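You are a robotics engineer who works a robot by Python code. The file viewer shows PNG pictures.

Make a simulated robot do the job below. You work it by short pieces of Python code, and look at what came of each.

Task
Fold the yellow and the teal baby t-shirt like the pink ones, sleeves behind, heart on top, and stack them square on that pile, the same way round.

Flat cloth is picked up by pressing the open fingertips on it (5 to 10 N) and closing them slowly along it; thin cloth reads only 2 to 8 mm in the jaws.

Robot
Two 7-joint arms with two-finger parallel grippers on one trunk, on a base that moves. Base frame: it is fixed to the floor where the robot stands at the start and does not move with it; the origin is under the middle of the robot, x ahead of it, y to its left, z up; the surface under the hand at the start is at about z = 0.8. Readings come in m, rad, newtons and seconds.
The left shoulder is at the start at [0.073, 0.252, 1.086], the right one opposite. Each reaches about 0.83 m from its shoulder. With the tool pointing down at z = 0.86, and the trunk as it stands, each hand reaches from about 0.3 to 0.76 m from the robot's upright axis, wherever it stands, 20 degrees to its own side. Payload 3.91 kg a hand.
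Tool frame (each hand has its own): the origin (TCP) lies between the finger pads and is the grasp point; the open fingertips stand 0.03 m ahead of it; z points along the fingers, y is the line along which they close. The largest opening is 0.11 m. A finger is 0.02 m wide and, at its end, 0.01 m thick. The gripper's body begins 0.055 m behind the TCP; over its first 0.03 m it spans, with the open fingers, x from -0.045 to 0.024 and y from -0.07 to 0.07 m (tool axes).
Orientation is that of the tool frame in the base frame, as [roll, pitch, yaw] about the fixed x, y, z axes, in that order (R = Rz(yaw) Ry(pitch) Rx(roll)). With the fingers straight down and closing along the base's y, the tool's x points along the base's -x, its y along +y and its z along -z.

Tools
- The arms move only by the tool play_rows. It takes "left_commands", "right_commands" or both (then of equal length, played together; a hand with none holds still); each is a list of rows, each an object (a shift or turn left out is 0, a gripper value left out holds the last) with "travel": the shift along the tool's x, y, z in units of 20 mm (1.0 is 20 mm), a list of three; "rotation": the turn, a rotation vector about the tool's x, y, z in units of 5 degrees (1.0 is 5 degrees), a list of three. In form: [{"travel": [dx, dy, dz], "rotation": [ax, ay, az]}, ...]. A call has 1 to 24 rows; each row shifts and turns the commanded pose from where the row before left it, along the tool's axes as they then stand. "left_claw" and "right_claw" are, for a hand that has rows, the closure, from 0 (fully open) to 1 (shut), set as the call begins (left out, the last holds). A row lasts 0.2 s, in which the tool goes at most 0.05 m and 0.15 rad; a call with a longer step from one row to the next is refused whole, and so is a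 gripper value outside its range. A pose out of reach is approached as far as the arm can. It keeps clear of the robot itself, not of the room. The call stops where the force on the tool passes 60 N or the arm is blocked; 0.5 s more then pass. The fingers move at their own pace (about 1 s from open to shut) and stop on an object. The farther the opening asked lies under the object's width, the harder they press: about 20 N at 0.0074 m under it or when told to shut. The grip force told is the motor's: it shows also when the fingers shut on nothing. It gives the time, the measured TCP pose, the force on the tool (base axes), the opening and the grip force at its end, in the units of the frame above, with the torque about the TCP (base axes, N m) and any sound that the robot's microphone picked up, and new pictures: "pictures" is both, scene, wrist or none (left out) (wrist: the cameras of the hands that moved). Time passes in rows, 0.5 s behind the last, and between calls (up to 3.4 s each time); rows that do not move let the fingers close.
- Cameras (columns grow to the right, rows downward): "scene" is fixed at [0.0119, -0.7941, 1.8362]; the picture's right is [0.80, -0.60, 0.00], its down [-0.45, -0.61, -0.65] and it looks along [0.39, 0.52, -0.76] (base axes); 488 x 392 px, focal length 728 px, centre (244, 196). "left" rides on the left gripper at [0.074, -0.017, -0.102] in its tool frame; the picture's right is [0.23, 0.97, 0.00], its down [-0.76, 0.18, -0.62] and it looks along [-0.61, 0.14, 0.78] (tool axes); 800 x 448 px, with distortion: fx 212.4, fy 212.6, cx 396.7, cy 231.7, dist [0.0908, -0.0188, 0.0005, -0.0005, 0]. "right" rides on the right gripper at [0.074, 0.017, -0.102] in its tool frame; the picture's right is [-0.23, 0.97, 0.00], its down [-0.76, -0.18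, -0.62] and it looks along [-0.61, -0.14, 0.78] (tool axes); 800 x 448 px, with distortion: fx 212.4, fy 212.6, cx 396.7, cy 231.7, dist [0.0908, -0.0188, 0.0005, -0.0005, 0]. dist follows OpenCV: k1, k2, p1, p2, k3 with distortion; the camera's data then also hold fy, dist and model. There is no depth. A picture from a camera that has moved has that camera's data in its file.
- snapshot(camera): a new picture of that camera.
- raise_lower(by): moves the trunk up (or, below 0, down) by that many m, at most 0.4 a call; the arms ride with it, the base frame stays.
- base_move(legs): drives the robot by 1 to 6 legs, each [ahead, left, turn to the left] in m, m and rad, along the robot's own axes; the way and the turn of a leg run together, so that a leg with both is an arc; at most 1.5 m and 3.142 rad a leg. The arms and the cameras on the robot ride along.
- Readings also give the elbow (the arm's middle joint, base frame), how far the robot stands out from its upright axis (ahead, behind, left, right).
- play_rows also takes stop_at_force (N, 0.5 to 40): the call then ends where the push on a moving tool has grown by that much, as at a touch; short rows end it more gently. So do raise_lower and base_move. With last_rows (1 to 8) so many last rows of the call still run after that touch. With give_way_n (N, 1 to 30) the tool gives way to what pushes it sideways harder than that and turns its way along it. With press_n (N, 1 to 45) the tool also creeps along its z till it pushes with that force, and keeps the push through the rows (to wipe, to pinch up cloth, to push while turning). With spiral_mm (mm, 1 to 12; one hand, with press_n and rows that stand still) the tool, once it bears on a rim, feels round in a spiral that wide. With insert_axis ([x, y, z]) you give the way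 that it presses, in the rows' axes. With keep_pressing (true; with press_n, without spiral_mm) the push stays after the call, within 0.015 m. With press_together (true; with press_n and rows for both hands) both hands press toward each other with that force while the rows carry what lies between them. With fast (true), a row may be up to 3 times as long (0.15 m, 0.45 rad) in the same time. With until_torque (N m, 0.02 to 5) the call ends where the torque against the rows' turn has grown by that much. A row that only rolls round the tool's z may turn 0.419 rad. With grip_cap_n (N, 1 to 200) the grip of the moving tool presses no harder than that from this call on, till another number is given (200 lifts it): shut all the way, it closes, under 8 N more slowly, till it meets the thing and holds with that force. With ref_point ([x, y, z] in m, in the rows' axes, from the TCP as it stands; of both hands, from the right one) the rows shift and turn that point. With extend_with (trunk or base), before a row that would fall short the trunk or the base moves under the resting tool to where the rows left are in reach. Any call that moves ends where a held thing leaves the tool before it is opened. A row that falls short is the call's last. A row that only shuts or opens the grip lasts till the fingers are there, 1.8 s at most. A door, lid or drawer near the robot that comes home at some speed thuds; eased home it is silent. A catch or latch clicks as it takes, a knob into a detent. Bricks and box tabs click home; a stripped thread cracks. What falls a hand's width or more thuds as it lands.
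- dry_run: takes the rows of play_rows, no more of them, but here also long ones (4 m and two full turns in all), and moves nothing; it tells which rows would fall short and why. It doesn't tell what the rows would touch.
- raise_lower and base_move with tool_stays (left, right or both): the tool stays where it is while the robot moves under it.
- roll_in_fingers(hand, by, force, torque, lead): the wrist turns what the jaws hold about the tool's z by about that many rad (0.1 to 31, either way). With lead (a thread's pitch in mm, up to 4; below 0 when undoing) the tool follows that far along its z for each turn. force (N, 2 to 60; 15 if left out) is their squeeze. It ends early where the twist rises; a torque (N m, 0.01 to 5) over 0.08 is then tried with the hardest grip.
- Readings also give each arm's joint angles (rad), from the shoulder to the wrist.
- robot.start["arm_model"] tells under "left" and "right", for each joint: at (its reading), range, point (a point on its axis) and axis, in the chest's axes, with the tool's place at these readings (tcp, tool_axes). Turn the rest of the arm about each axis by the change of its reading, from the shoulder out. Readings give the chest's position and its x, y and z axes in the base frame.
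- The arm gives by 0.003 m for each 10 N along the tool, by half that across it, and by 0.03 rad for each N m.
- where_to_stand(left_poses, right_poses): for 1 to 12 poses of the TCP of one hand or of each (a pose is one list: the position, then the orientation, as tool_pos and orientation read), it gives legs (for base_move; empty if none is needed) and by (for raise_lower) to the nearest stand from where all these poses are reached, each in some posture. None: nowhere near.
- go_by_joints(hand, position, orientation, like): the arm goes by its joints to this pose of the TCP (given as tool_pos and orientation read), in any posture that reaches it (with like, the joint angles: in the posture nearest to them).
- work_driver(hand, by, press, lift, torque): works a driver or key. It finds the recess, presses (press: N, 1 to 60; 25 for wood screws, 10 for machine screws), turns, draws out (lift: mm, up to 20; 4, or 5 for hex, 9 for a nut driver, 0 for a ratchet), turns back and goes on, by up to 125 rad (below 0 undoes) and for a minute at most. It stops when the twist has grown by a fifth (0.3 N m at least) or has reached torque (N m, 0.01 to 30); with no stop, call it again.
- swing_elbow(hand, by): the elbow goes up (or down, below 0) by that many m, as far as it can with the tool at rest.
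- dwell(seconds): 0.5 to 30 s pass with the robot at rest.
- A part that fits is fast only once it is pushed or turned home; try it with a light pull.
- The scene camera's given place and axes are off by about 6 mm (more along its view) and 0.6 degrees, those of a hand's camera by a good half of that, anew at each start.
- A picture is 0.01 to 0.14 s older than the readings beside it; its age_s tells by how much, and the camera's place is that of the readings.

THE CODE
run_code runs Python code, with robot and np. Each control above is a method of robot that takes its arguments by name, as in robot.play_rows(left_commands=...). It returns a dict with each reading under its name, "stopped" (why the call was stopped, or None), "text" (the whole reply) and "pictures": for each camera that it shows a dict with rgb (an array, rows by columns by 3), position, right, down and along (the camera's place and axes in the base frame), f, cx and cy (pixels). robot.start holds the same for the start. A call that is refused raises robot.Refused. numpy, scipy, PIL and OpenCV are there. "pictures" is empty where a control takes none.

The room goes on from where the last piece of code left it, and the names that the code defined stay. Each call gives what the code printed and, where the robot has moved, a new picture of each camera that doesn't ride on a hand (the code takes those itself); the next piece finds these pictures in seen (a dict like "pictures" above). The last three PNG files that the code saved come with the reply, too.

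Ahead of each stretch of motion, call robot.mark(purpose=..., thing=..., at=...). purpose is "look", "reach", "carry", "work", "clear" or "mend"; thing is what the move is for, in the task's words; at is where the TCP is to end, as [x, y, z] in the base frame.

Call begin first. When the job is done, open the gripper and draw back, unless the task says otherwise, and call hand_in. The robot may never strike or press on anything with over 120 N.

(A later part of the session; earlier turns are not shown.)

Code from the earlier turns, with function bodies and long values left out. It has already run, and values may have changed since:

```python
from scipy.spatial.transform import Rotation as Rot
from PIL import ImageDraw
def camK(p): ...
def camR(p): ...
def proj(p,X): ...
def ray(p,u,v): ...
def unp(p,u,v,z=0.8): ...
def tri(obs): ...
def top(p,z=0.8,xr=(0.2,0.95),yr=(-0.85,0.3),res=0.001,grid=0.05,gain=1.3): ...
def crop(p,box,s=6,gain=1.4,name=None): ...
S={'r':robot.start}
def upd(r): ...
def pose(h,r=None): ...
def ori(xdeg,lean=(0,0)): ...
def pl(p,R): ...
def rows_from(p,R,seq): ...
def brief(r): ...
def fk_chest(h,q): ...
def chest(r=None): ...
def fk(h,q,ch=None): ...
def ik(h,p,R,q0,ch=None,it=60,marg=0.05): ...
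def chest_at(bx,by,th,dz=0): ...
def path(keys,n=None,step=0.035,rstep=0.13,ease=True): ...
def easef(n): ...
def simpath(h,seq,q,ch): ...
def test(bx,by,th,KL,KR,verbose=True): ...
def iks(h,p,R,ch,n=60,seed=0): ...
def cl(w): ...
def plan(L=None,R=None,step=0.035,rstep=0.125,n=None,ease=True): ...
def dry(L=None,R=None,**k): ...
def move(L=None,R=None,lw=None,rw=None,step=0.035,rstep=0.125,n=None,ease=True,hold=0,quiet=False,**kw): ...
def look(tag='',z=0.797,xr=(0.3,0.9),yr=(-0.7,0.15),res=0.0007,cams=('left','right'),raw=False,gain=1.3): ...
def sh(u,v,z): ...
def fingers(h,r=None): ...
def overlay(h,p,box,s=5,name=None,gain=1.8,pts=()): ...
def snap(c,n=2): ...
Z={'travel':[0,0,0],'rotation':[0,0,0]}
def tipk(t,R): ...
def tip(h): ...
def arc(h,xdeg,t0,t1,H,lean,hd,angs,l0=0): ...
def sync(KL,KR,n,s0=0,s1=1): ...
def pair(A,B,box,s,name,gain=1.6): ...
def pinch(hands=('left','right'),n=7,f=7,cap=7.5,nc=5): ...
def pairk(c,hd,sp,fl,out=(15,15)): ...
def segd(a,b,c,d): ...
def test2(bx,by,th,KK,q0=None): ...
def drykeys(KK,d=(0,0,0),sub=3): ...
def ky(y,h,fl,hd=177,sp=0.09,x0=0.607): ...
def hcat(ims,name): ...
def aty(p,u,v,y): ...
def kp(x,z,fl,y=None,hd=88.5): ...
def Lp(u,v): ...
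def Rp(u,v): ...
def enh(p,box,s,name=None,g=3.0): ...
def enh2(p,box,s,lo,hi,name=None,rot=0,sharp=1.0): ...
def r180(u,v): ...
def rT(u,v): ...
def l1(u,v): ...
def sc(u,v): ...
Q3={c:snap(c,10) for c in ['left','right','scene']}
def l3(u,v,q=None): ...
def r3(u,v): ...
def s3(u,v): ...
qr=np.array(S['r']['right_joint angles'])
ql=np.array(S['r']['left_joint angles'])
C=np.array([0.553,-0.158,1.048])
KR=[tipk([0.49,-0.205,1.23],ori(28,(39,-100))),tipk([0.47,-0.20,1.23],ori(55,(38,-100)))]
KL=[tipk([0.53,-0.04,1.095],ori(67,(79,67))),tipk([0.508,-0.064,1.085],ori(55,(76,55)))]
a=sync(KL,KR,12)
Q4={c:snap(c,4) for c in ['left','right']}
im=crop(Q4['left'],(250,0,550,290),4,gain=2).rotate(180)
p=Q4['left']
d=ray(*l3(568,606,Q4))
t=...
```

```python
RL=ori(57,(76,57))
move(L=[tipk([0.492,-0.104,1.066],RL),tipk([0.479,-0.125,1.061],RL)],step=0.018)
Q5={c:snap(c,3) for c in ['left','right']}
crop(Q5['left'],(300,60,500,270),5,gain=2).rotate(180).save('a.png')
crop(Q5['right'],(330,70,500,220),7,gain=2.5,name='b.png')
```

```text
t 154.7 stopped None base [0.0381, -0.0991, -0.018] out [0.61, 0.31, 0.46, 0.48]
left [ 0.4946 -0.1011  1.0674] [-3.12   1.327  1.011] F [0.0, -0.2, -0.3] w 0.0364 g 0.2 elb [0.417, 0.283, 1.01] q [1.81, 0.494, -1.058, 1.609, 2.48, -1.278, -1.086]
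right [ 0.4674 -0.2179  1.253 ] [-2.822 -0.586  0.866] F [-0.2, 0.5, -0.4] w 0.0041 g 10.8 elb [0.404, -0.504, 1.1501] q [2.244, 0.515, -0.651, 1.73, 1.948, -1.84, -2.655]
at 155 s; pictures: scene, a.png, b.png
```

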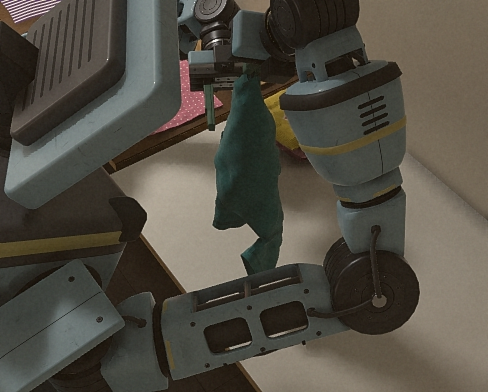

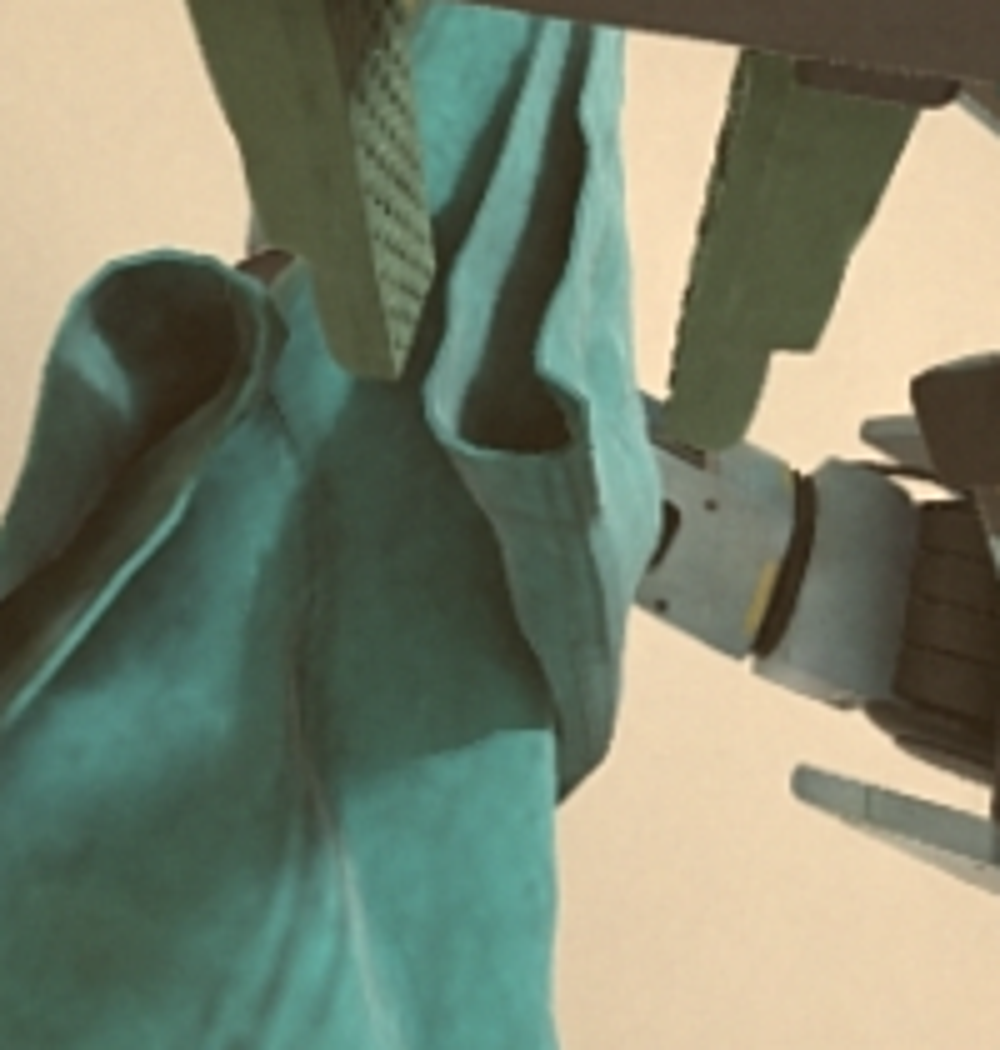

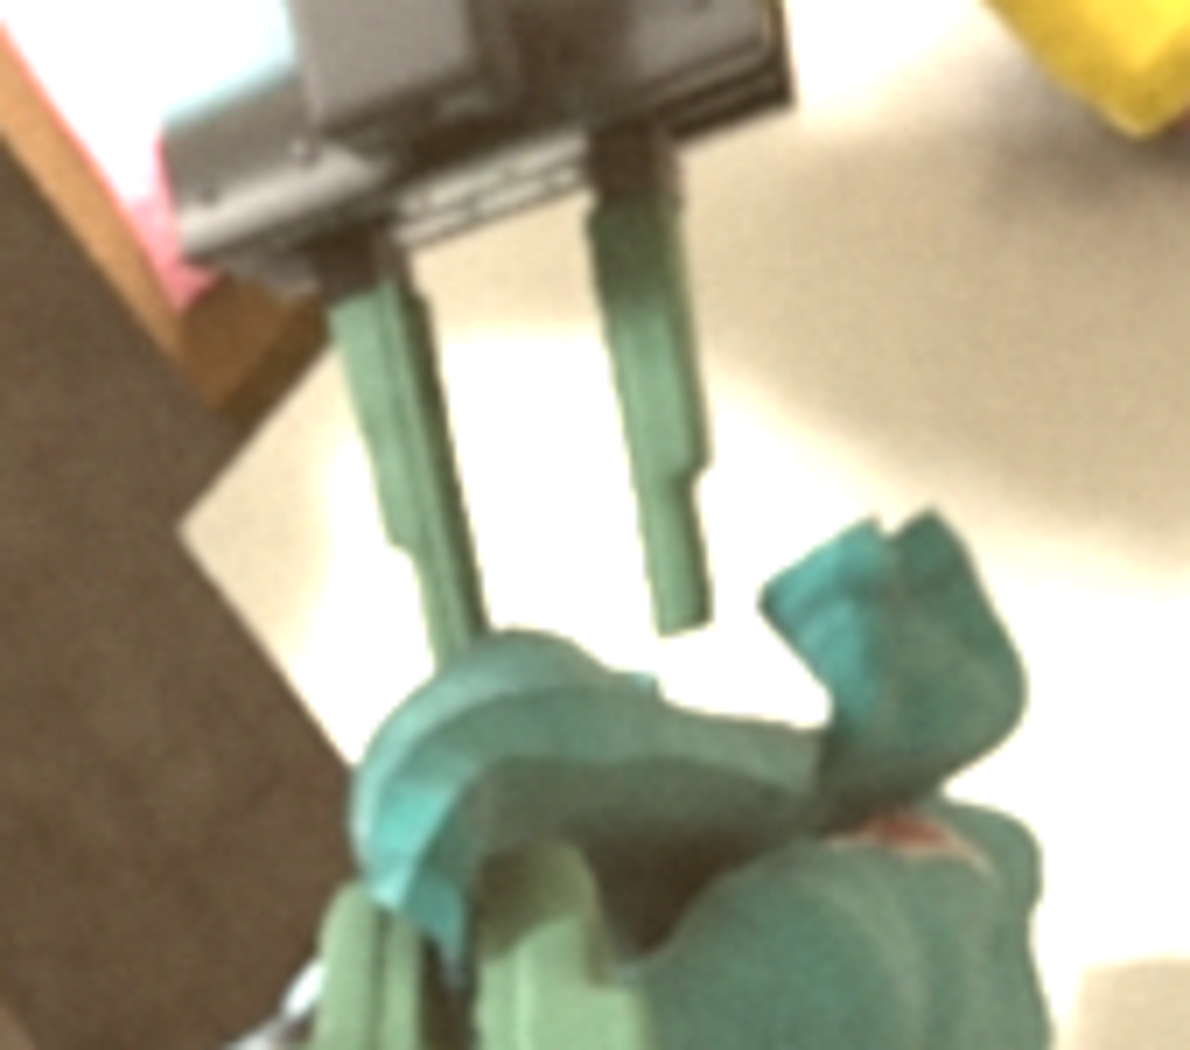

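```python
X,e=tri([l3(590,606,Q4),(Q5['left'],500-558/5-0.5,270-452/5-0.5)]); print(X,e,tip('left'))
t0=tip('left'); fw=np.array([-np.cos(np.radians(57)),-np.sin(np.radians(57)),0]); sd=np.array([np.sin(np.radians(57)),-np.cos(np.radians(57)),0])
move(L=[tipk(t0+0.008*fw+0.003*sd+[0,0,-0.001],RL),tipk(t0+0.027*fw+0.003*sd+[0,0,-0.002],RL)],step=0.012)
robot.mark(purpose='work',thing='teal baby t-shirt, grip hem corner',at=list(pose('left')[0]))
r=upd(robot.play_rows(left_commands=[Z]*3,left_claw=1,grip_cap_n=11)); brief(r)
Q6={c:snap(c,2) for c in ['left','right']}
crop(Q6['left'],(300,60,500,270),5,gain=2).rotate(180).save('a.png')
crop(Q6['right'],(330,70,500,220),7,gain=2.5,name='b.png')
```

```text
[ 0.47410262 -0.12290078  1.04716035] [0.00042680224422734516, 0.000426802244227242] [ 0.47859542 -0.12541946  1.06016004]
t 156.0 stopped None base [0.0381, -0.0991, -0.018] out [0.6, 0.31, 0.45, 0.48]
left [ 0.4817 -0.1251  1.0653] [3.126 1.327 0.983] F [-0.1, -0.5, -0.2] w 0.0364 g 0.0 elb [0.421, 0.2721, 1.0068] q [1.801, 0.459, -1.066, 1.651, 2.438, -1.206, -1.054]
right [ 0.4674 -0.2178  1.253 ] [-2.824 -0.587  0.866] F [-0.2, 0.9, -0.4] w 0.0041 g 11.2 elb [0.404, -0.504, 1.1501] q [2.244, 0.515, -0.651, 1.73, 1.948, -1.84, -2.655]
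t 157.9 stopped None base [0.0381, -0.0991, -0.018] out [0.6, 0.31, 0.45, 0.48]
left [ 0.4821 -0.1247  1.0655] [3.124 1.327 0.983] F [-0.1, -0.6, -0.1] w 0.0029 g 10.2 elb [0.4209, 0.272, 1.0061] q [1.801, 0.459, -1.065, 1.651, 2.438, -1.208, -1.056]
right [ 0.4674 -0.2179  1.253 ] [-2.822 -0.586  0.866] F [-0.1, 0.6, -0.3] w 0.0041 g 11.1 elb [0.404, -0.504, 1.1501] q [2.244, 0.515, -0.651, 1.73, 1.948, -1.84, -2.655]
at 158 s; pictures: scene, a.png, b.png
```

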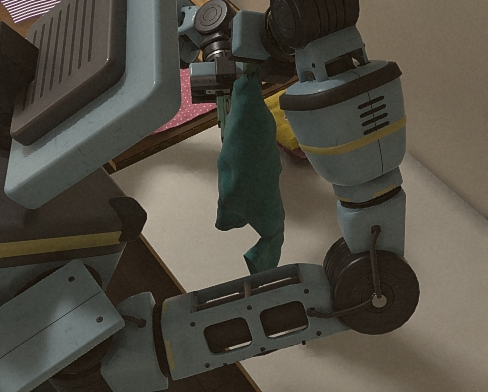

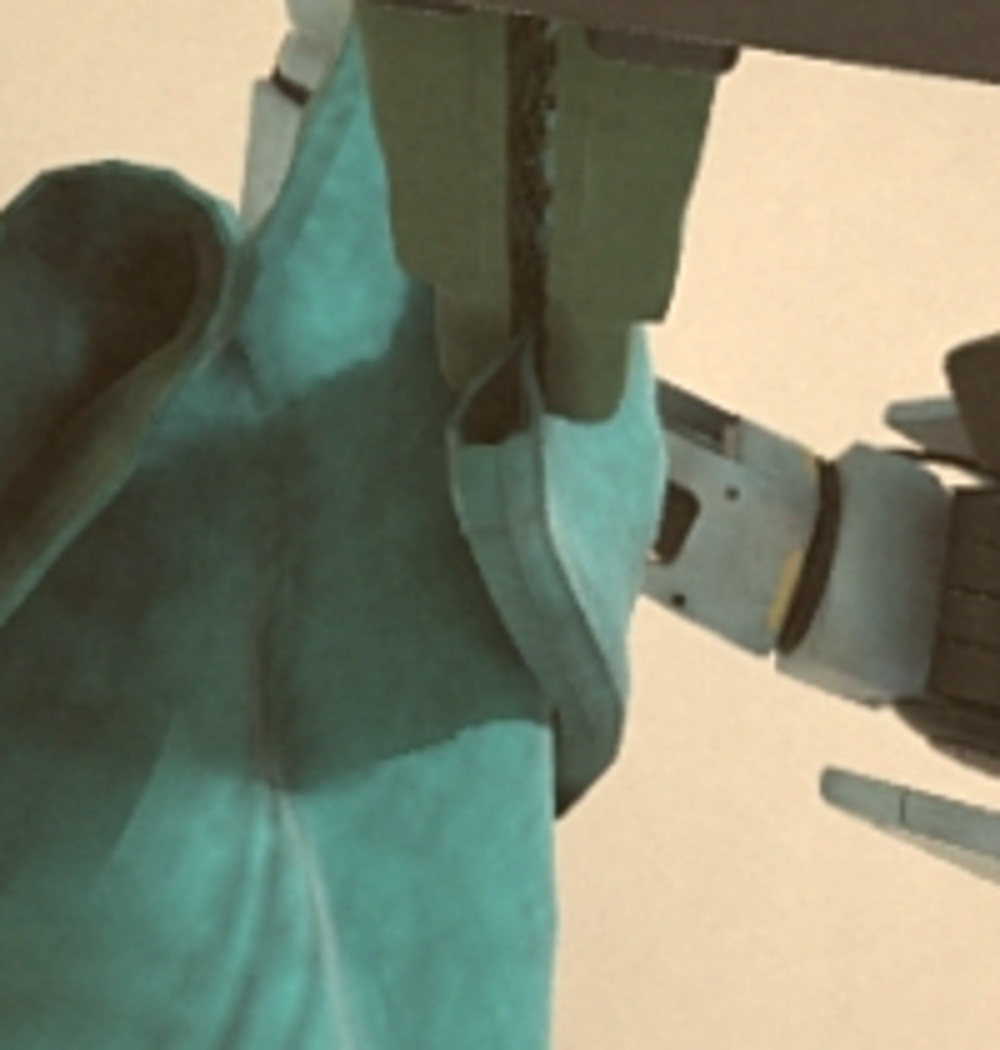

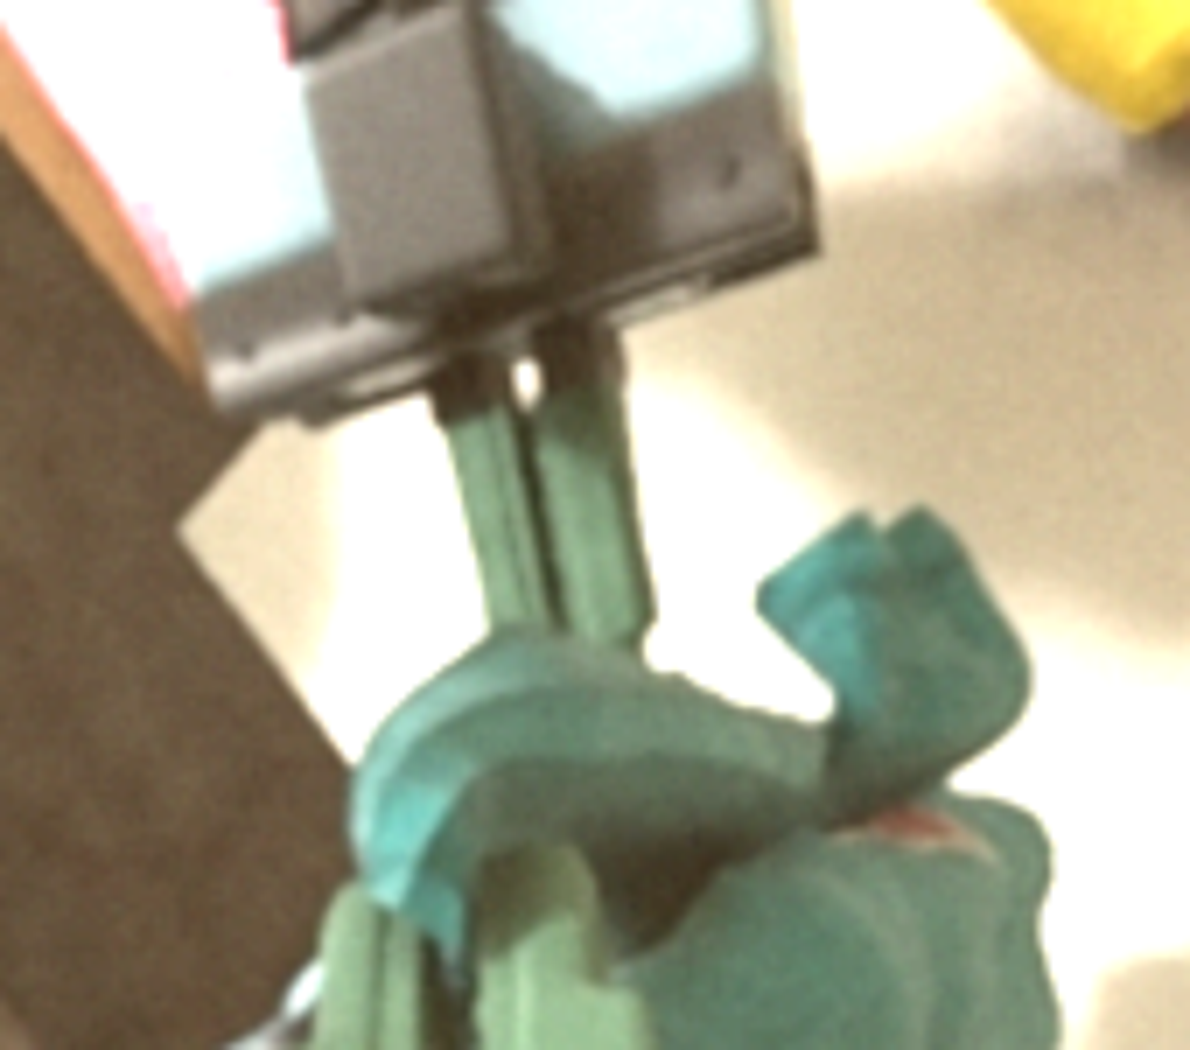

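```python
def runsync(KL,KR,n,check=True,**kw):
    a=sync(KL,KR,n)
    mx=max(np.linalg.norm(x['rotation'])*5 for v in a.values() for x in v); mt=max(np.linalg.norm(x['travel'])*0.02 for v in a.values() for x in v)
    t=robot.dry_run(**(a if n<=24 else sync(KL,KR,24)))['text']; print(t,round(mx,1),round(mt,3))
    if not check: return None
    if 'every row' not in t or mx>8.5: print('NOT RUN'); return None
    k=int(np.ceil(n/24)); sz=int(np.ceil(n/k))
    for i in range(0,n,sz):
        r=upd(robot.play_rows(**{h:v[i:i+sz] for h,v in a.items()},**kw))
        if r['stopped']: break
    brief(r); return r
K1=pairk([0.535,-0.21,1.20],57,0.19,0,(40,28))
KL=[tipk([0.495,-0.135,1.08],ori(57,(70,57))),tipk([0.53,-0.125,1.115],ori(57,(61,57))),tipk([0.565,-0.125,1.16],ori(57,(50,57))),K1[0]]
KR=[tipk([0.472,-0.215,1.225],ori(10,(36,-105))),tipk([0.475,-0.24,1.218],ori(-34,(34,-110))),tipk([0.48,-0.265,1.21],ori(-78,(31,-116))),K1[1]]
robot.mark(purpose='work',thing='spread the teal baby t-shirt by its hem',at=list(K1[1][0]))
r=runsync(KL,KR,26)
if r:
    Q={c:snap(c,2) for c in ['left','right','scene']}
    crop(Q['left'],(200,0,600,300),3,gain=2).rotate(180).save('a.png')
    crop(Q['right'],(200,0,600,300),3,gain=2).rotate(180).save('b.png')
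    crop(Q['scene'],(100,0,488,392),3,gain=2,name='c.png')
```

```text
every row is in reach 7.3 0.01
t 164.1 stopped None base [0.0381, -0.0991, -0.018] out [0.68, 0.31, 0.31, 0.57]
left [ 0.5967 -0.1152  1.223 ] [3.138 0.695 0.993] F [-0.4, -0.7, -0.5] w 0.0029 g 10.2 elb [0.4229, 0.113, 1.2211] q [2.492, -0.021, -1.19, 0.518, 2.206, -1.946, -1.213]
right [ 0.475  -0.3023  1.2265] [-3.14   0.494 -2.145] F [-0.2, 1.5, -0.1] w 0.0041 g 11.5 elb [0.3139, -0.593, 1.203] q [2.578, 0.876, -1.164, 1.827, 2.059, -1.7, 0.162]
at 165 s; pictures: scene, a.png, b.png, c.png
```

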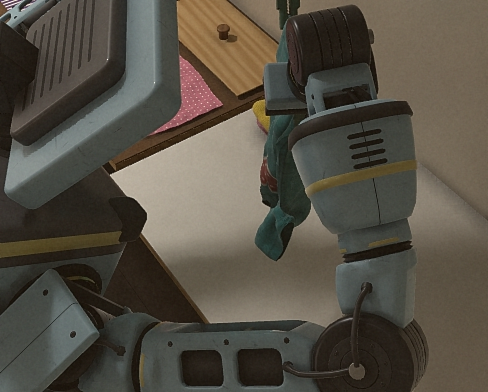

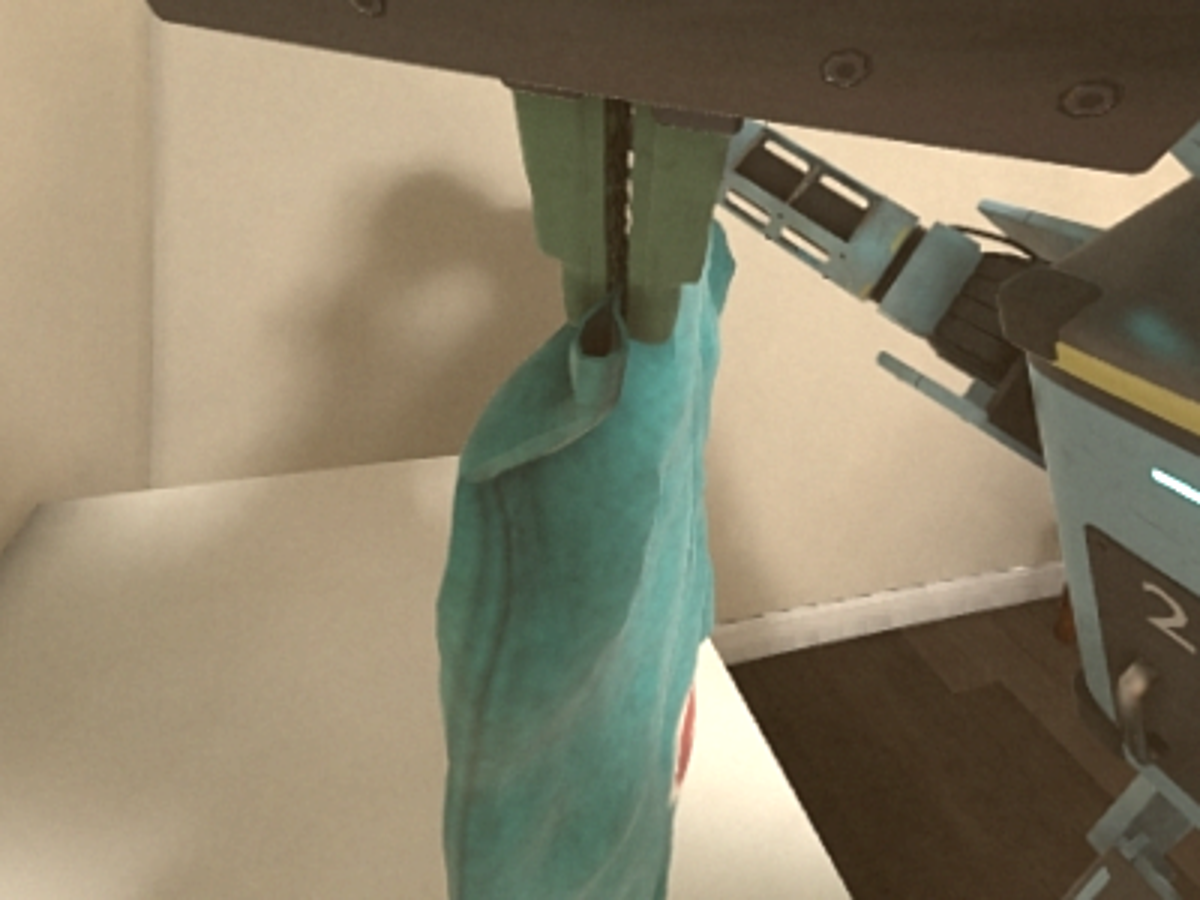

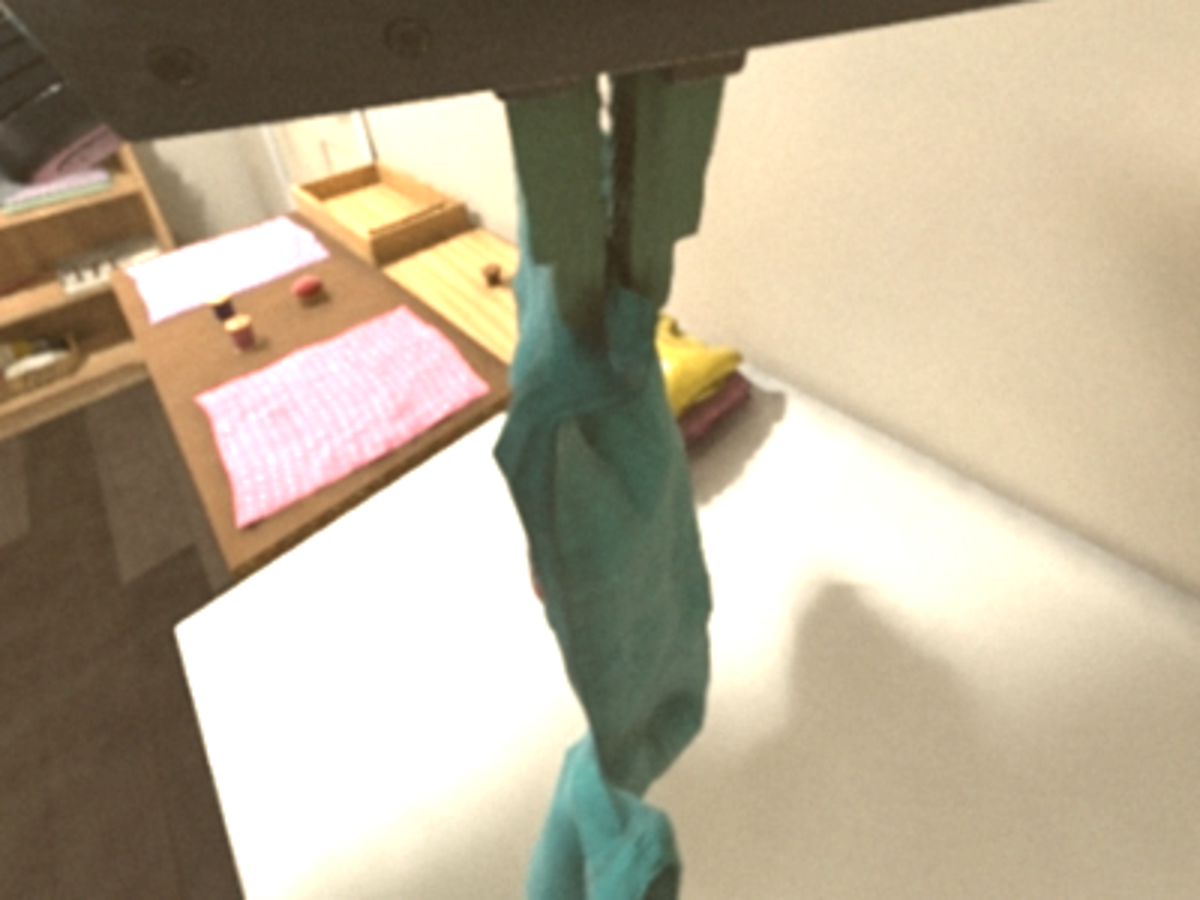

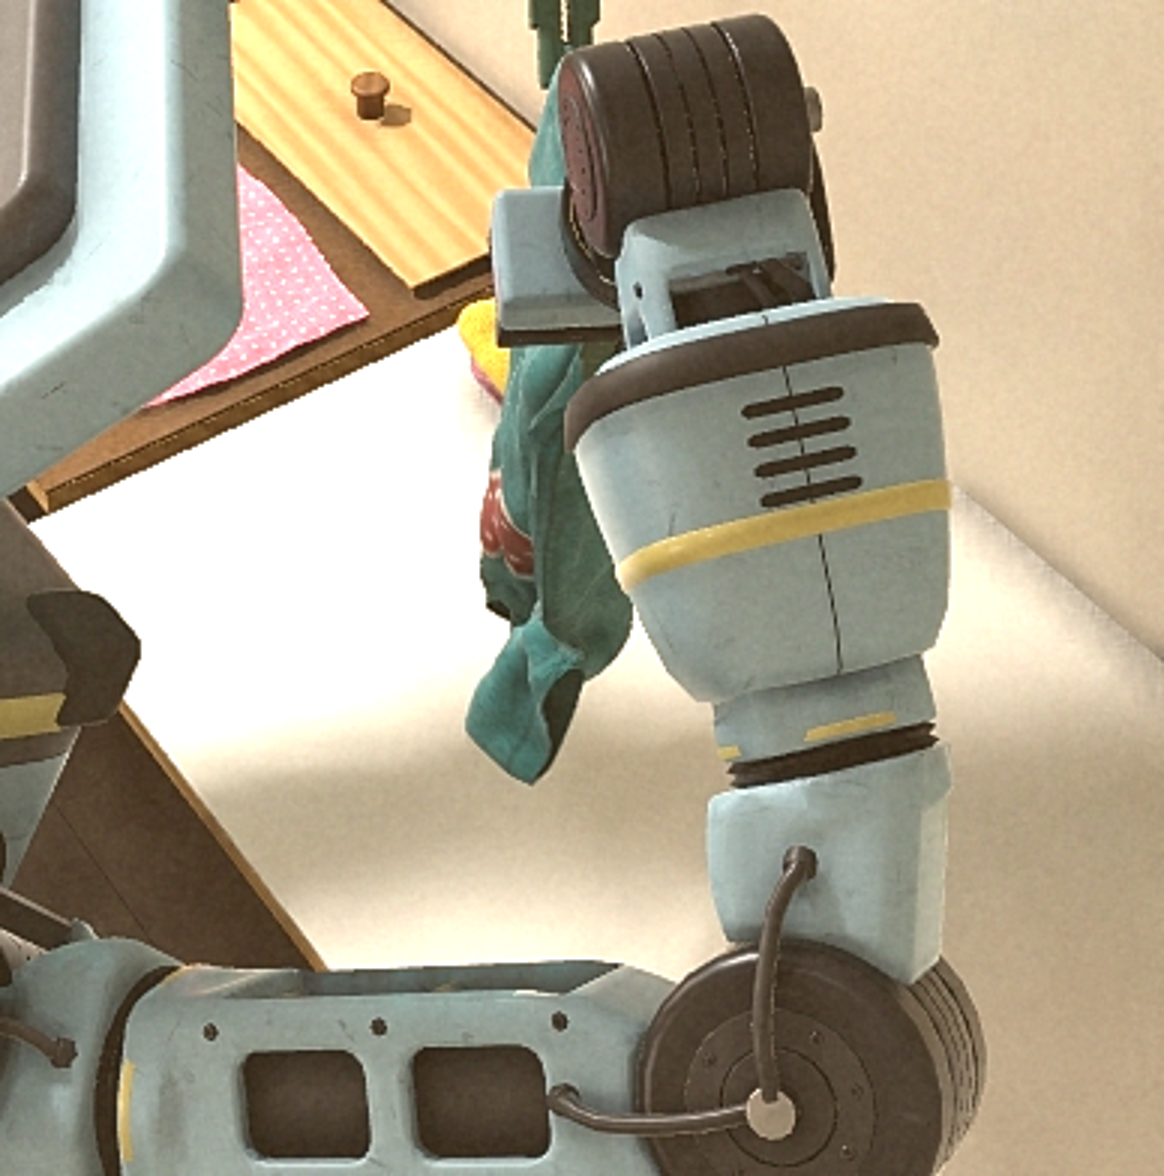

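```python
robot.mark(purpose='carry',thing='teal baby t-shirt',at=[0.47,-0.53,1.2])
for by in [-0.30,-0.34]:
    KK=[pairk([0.55,by-0.15,1.19],35,0.2,25,(22,15)),pairk([0.575,by-0.22,1.17],10,0.205,50,(8,5)),pairk([0.58,by-0.24,1.16],-2,0.21,60,(3,0)),pairk([0.58,by-0.1,1.0],-2,0.23,55,(3,0)),pairk([0.58,by-0.0,0.83],-2,0.23,40,(3,0))]
    test2(0.08,by,0,KK)
    drykeys(KK,(0.038-0.08,-0.099-by,0))
```

```text
l [ 0.63 -0.38  1.22] e0.000 [ 2.5 -0.  -1.2  0.8  2.  -1.7 -1.6] elb[ 0.46 -0.09  1.22]
 r [ 0.45 -0.5   1.22] e0.001 [ 2.9  0.7 -1.4  2.1  2.  -2.   0.7] elb[ 0.34 -0.76  1.28]
    arm gap 0.336
 l [ 0.68 -0.48  1.19] e0.000 [ 2.4 -0.2 -1.1  0.5  2.  -1.3 -2.2] elb[ 0.46 -0.16  1.19]
 r [ 0.47 -0.52  1.19] e0.100 [ 2.9  0.5 -1.9  2.1  1.8 -2.   1.1] elb[ 0.38 -0.68  1.3 ]
    arm gap 0.181
 l [ 0.69 -0.52  1.17] e0.009 [ 2.4 -0.4 -1.6  0.3  2.6 -1.2 -2.6] elb[ 0.44 -0.19  1.18]
 r [ 0.48 -0.51  1.17] e0.117 [ 2.9  0.2 -2.2  1.9  2.  -2.   1.3] elb[ 0.4  -0.6   1.31]
    arm gap 0.102
 l [ 0.7  -0.38  1.02] e0.000 [ 2.2  0.2 -1.7  1.   2.5 -1.  -2.6] elb[ 0.49 -0.01  1.12]
 r [ 0.47 -0.37  1.02] e0.096 [ 2.8 -0.2 -2.1  1.7  2.2 -1.9  1.5] elb[ 0.41 -0.47  1.29]
    arm gap 0.158
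 l [ 0.7  -0.28  0.85] e0.000 [ 2.1  0.3 -1.9  1.1  2.4 -0.9 -2.7] elb[0.48 0.03 1.08]
 r [ 0.47 -0.28  0.85] e0.000 [ 2.4 -0.4 -2.1  1.5  2.  -1.7  1.6] elb[ 0.45 -0.41  1.17]
    arm gap 0.155
left hand would fall short: row 6, 7, 8, 9, 10 (row 6: the arm would meet the robot's body; short by 0.01 m and 0.052 rad; another posture of the arm reaches the last pose; with extend_with the robot looks for a place from which the rows are in reach)
right hand would fall short: row 3, 4, 5, 6, 7, 8, 9, 10, 11, 12, 13, 14, 15 (row 3: the arm would meet the robot's body; short by 0.015 m and 0.157 rad; another posture of the arm reaches the last pose; with extend_with the robot looks for a place from which the rows are in reach)
 l [ 0.63 -0.42  1.22] e0.000 [ 2.5 -0.  -1.2  0.8  2.  -1.7 -1.6] elb[ 0.46 -0.13  1.22]
 r [ 0.45 -0.54  1.22] e0.001 [ 2.9  0.7 -1.4  2.1  2.  -2.   0.7] elb[ 0.34 -0.8   1.28]
    arm gap 0.336
 l [ 0.68 -0.52  1.19] e0.000 [ 2.4 -0.2 -1.1  0.5  2.  -1.3 -2.2] elb[ 0.46 -0.2   1.19]
 r [ 0.47 -0.56  1.19] e0.100 [ 2.9  0.5 -1.9  2.1  1.8 -2.   1.1] elb[ 0.38 -0.72  1.3 ]
    arm gap 0.181
 l [ 0.69 -0.56  1.17] e0.009 [ 2.4 -0.4 -1.6  0.3  2.6 -1.2 -2.6] elb[ 0.44 -0.23  1.18]
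 r [ 0.48 -0.55  1.17] e0.117 [ 2.9  0.2 -2.2  1.9  2.  -2.   1.3] elb[ 0.4  -0.64  1.31]
    arm gap 0.102
 l [ 0.7  -0.42  1.02] e0.000 [ 2.2  0.2 -1.7  1.   2.5 -1.  -2.6] elb[ 0.49 -0.05  1.12]
 r [ 0.47 -0.41  1.02] e0.096 [ 2.8 -0.2 -2.1  1.7  2.2 -1.9  1.5] elb[ 0.41 -0.51  1.29]
    arm gap 0.158
 l [ 0.7  -0.32  0.85] e0.000 [ 2.1  0.3 -1.9  1.1  2.4 -0.9 -2.7] elb[ 0.48 -0.01  1.08]
 r [ 0.47 -0.32  0.85] e0.000 [ 2.4 -0.4 -2.1  1.5  2.  -1.7  1.6] elb[ 0.45 -0.45  1.17]
    arm gap 0.155
left hand would fall short: row 6, 7, 8, 9, 10 (row 6: the arm would meet the robot's body; short by 0.01 m and 0.052 rad; another posture of the arm reaches the last pose; with extend_with the robot looks for a place from which the rows are in reach)
right hand would fall short: row 3, 4, 5, 6, 7, 8, 9, 10, 11, 12, 13, 14, 15 (row 3: the arm would meet the robot's body; short by 0.015 m and 0.157 rad; another posture of the arm reaches the last pose; with extend_with the robot looks for a place from which the rows are in reach)
at 165 s; pictures: scene
```

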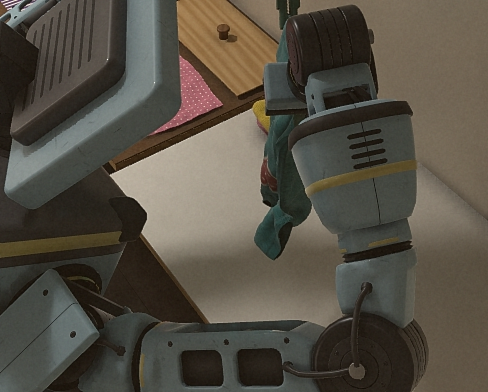

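```python
def drybase(KK,bx,by,th,sub=None):
    b0=S['r']['robot x, y, heading']; Rz=Rot.from_euler('z',b0[2]-np.radians(th))
    T=lambda k:(Rz.apply(k[0]-np.array([bx,by,0]))+np.array([b0[0],b0[1],0]),Rz*k[1])
    drykeys([[T(k) for k in K] for K in KK],sub=sub or max(1,min(4,24//len(KK))))
def pk2(c,hd,sp,fls,out):
    return [pairk(c,hd,sp,fls[0],out)[0],pairk(c,hd,sp,fls[1],out)[1]]
for (bx,by,th) in [(0.10,-0.30,-30),(0.10,-0.34,-20),(0.10,-0.38,-10)]:
  for fl,out in [((35,-25),(5,10)),((35,0),(5,15))]:
    KK=[pk2([0.58,-0.56,1.15],-2,0.22,fl,out),pk2([0.58,-0.50,1.06],-2,0.22,fl,out),pk2([0.58,-0.42,0.98],-2,0.22,(35,0),(5,5))]
    print((bx,by,th),fl); drybase(KK,bx,by,th)
```

```text
(0.1, -0.3, -30) (35, -25)
every row is in reach
(0.1, -0.3, -30) (35, 0)
every row is in reach
(0.1, -0.34, -20) (35, -25)
every row is in reach
(0.1, -0.34, -20) (35, 0)
right hand would fall short: row 4, 5, 6, 7, 8, 9, 10, 11, 12 (row 4: the arm would meet the robot's body; short by 0.01 m and 0.052 rad; another posture of the arm reaches the last pose; with extend_with the robot looks for a place from which the rows are in reach)
(0.1, -0.38, -10) (35, -25)
every row is in reach
(0.1, -0.38, -10) (35, 0)
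right hand would fall short: row 4, 5, 6, 7, 8, 9, 10, 11, 12 (row 4: the arm would meet the robot's body; short by 0.022 m and 0.175 rad; another posture of the arm reaches the last pose; with extend_with the robot looks for a place from which the rows are in reach)
at 165 s; pictures: scene
```

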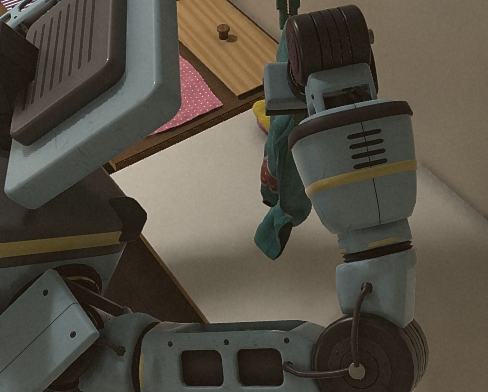

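```python
r=upd(robot.base_move(legs=[[0.101,-0.163,-0.418]])); brief(r)
print(tip('left'),tip('right'))
K=pk2([0.58,-0.585,1.165],-2,0.21,(35,-25),(5,10))
c0=(tip('left')+tip('right'))/2
Km=pk2((c0+[0.58,-0.585,1.165])/2,15,0.2,(18,-13),(22,19))
runsync([Km[0],K[0]],[Km[1],K[1]],14,check=False)
_=test2(*r['robot x, y, heading'][:2],np.degrees(r['robot x, y, heading'][2]),[Km,K])
```

```text
t 167.4 stopped None base [0.0998, -0.2846, -0.433] out [0.68, 0.31, 0.31, 0.57]
left [ 0.6015 -0.5261  1.2228] [-3.137  0.696  0.567] F [-0.7, -0.6, -0.3] w 0.0029 g 10.0 elb [0.5329, -0.2501, 1.2218] q [2.498, -0.038, -1.19, 0.483, 2.204, -1.963, -1.23]
right [ 0.4135 -0.6461  1.2263] [-3.14   0.494 -2.568] F [0.8, 1.0, 0.2] w 0.0041 g 11.1 elb [0.147, -0.8439, 1.2029] q [2.578, 0.876, -1.164, 1.826, 2.059, -1.7, 0.161]
[ 0.58520148 -0.53631465  1.19977785] [ 0.42547392 -0.63842115  1.19988673]
left hand would fall short: row 4 (row 4: the arm is stretched; short by 0.007 m and 0.035 rad; another posture of the arm reaches the last pose; with extend_with the robot looks for a place from which the rows are in reach) 4.7 0.009
 l [ 0.65 -0.55  1.21] e0.004 [ 2.6 -0.2 -1.6  0.2  2.3 -1.9 -1.9] elb[ 0.5  -0.29  1.24]
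 r [ 0.44 -0.62  1.21] e0.000 [ 2.6  0.8 -1.3  1.7  2.1 -1.7  0.5] elb[ 0.18 -0.83  1.22]
    arm gap 0.362
 l [ 0.69 -0.57  1.19] e0.001 [ 2.6  0.  -1.6  0.6  2.3 -1.4 -2.1] elb[ 0.54 -0.23  1.23]
 r [ 0.47 -0.59  1.19] e0.000 [ 2.5  0.7 -1.3  1.7  2.2 -1.6  0.8] elb[ 0.21 -0.82  1.21]
    arm gap 0.345
at 168 s; pictures: scene
```

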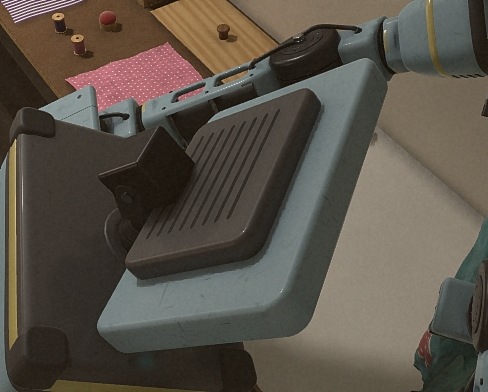

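```python
Q={c:snap(c,12) for c in ['left','right','scene']}
enh2(Q['right'],(340,0,460,270),5,12,75,rot=180).save('t1.png')
a=enh2(Q['right'],(340,0,460,270),5,12,75,rot=180); b=enh2(Q['left'],(340,0,470,270),5,20,110,rot=180,sharp=0.6)
hcat([a,b],'a.png')
crop(Q['scene'],(388,230,488,392),7,gain=2.5,name='b.png')
```

```text
at 172 s; pictures: t1.png, a.png, b.png
```

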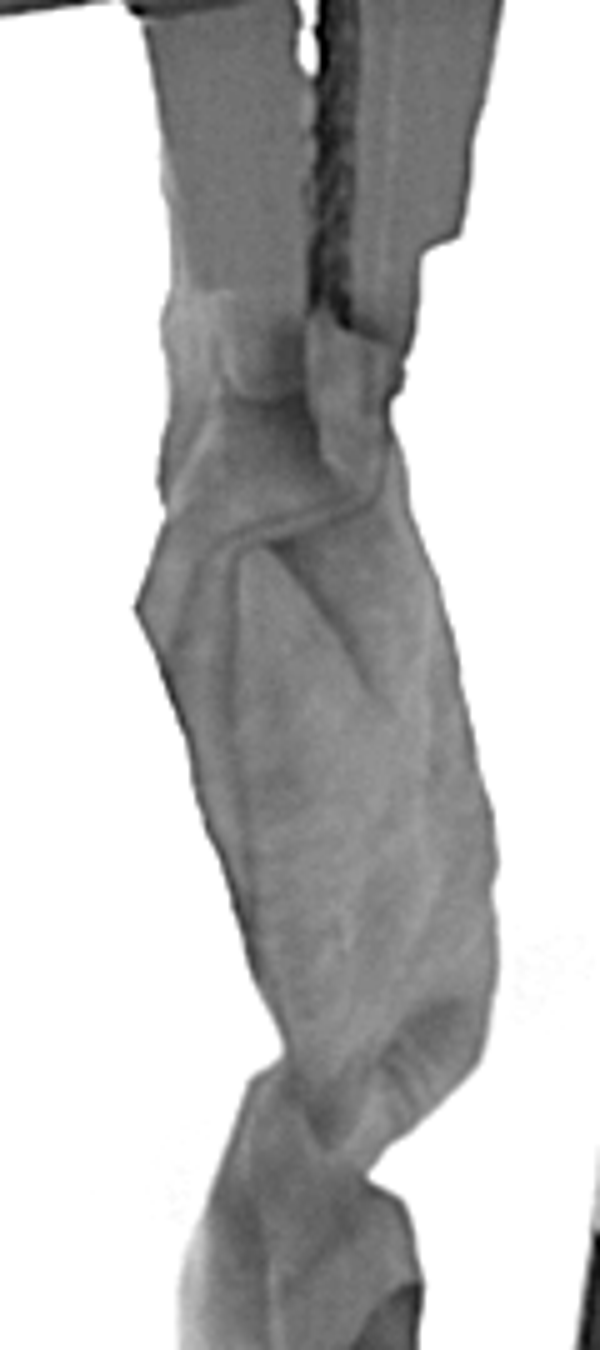

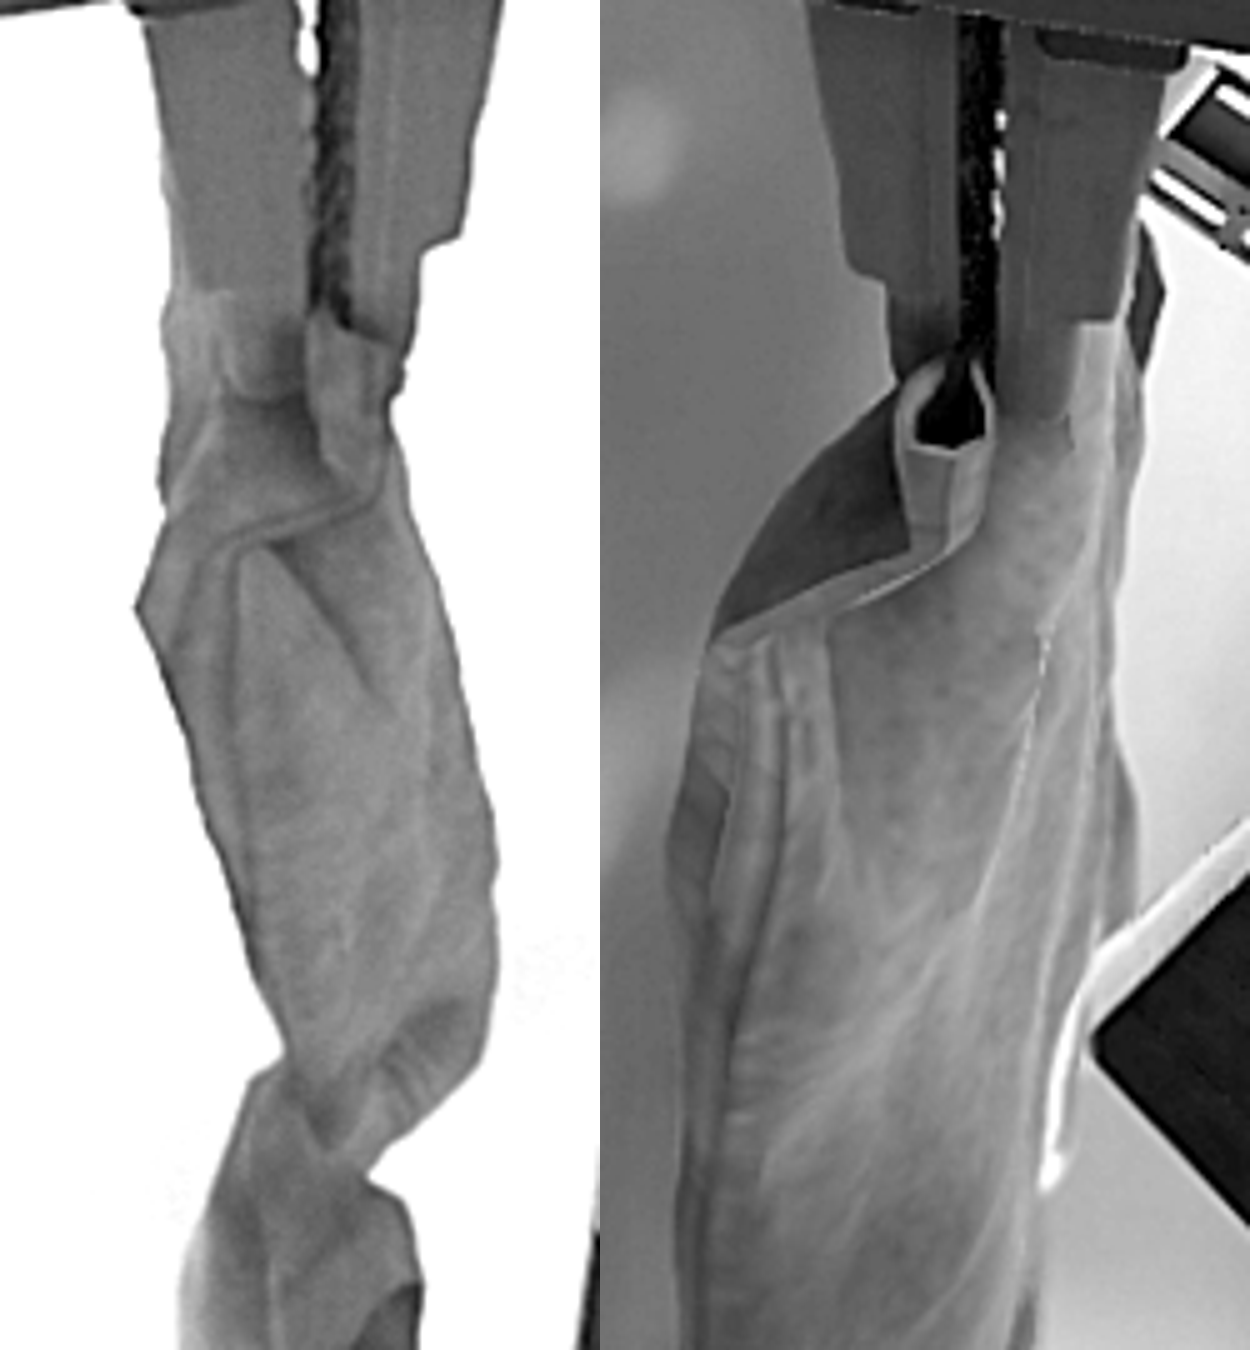

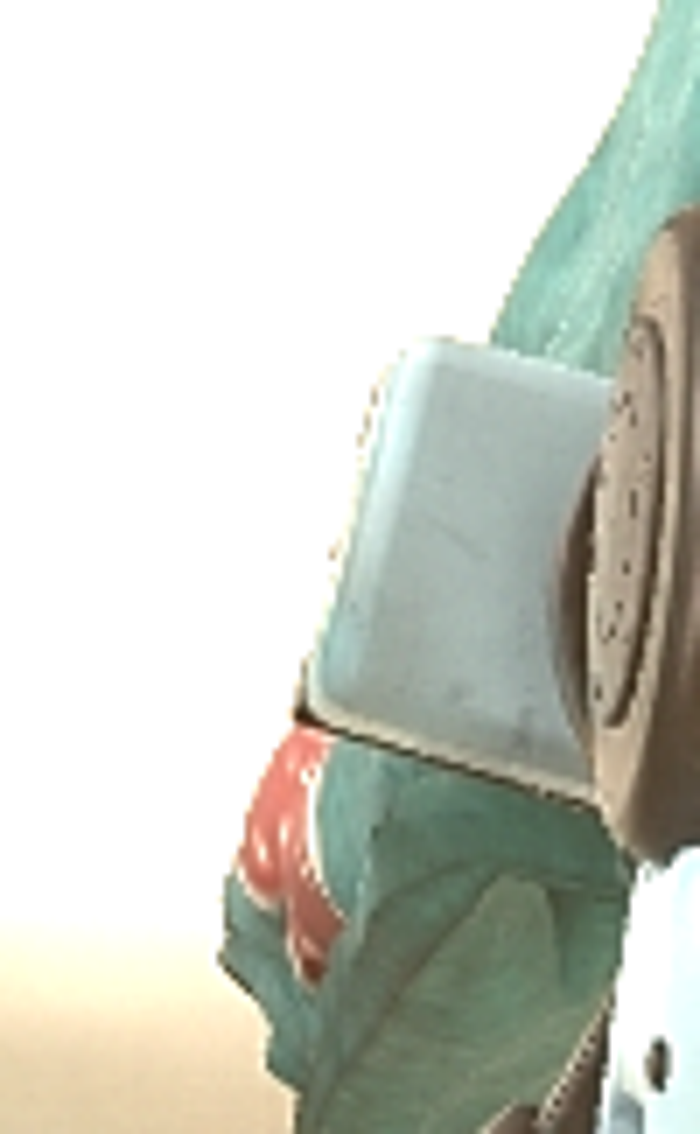

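```python
K=pk2([0.585,-0.575,1.14],-2,0.203,(32,-22),(6,10))
Km=pk2((c0+[0.585,-0.575,1.14])/2+[-0.005,0.008,-0.005],15,0.196,(18,-11),(22,19))
r=runsync([Km[0],K[0]],[Km[1],K[1]],14)
if r:
    Q={c:snap(c,2) for c in ['left','right','scene']}
    crop(Q['left'],(200,0,600,300),3,gain=2).rotate(180).save('a.png')
    crop(Q['right'],(200,0,600,300),3,gain=2).rotate(180).save('b.png')
```

```text
every row is in reach 4.7 0.01
t 175.1 stopped None base [0.0998, -0.2848, -0.433] out [0.72, 0.31, 0.32, 0.5]
left [ 0.6892 -0.5629  1.1654] [ 2.581  0.087 -0.087] F [-1.3, -0.1, -0.4] w 0.0029 g 10.2 elb [0.5571, -0.2321, 1.1939] q [2.407, 0.044, -1.229, 0.665, 1.838, -1.573, -2.033]
right [ 0.478  -0.5817  1.1681] [2.758 0.164 3.039] F [1.6, 0.8, 0.0] w 0.0041 g 11.5 elb [0.2179, -0.813, 1.207] q [2.527, 0.654, -1.347, 1.691, 2.133, -1.593, 0.831]
at 176 s; pictures: scene, a.png, b.png
```

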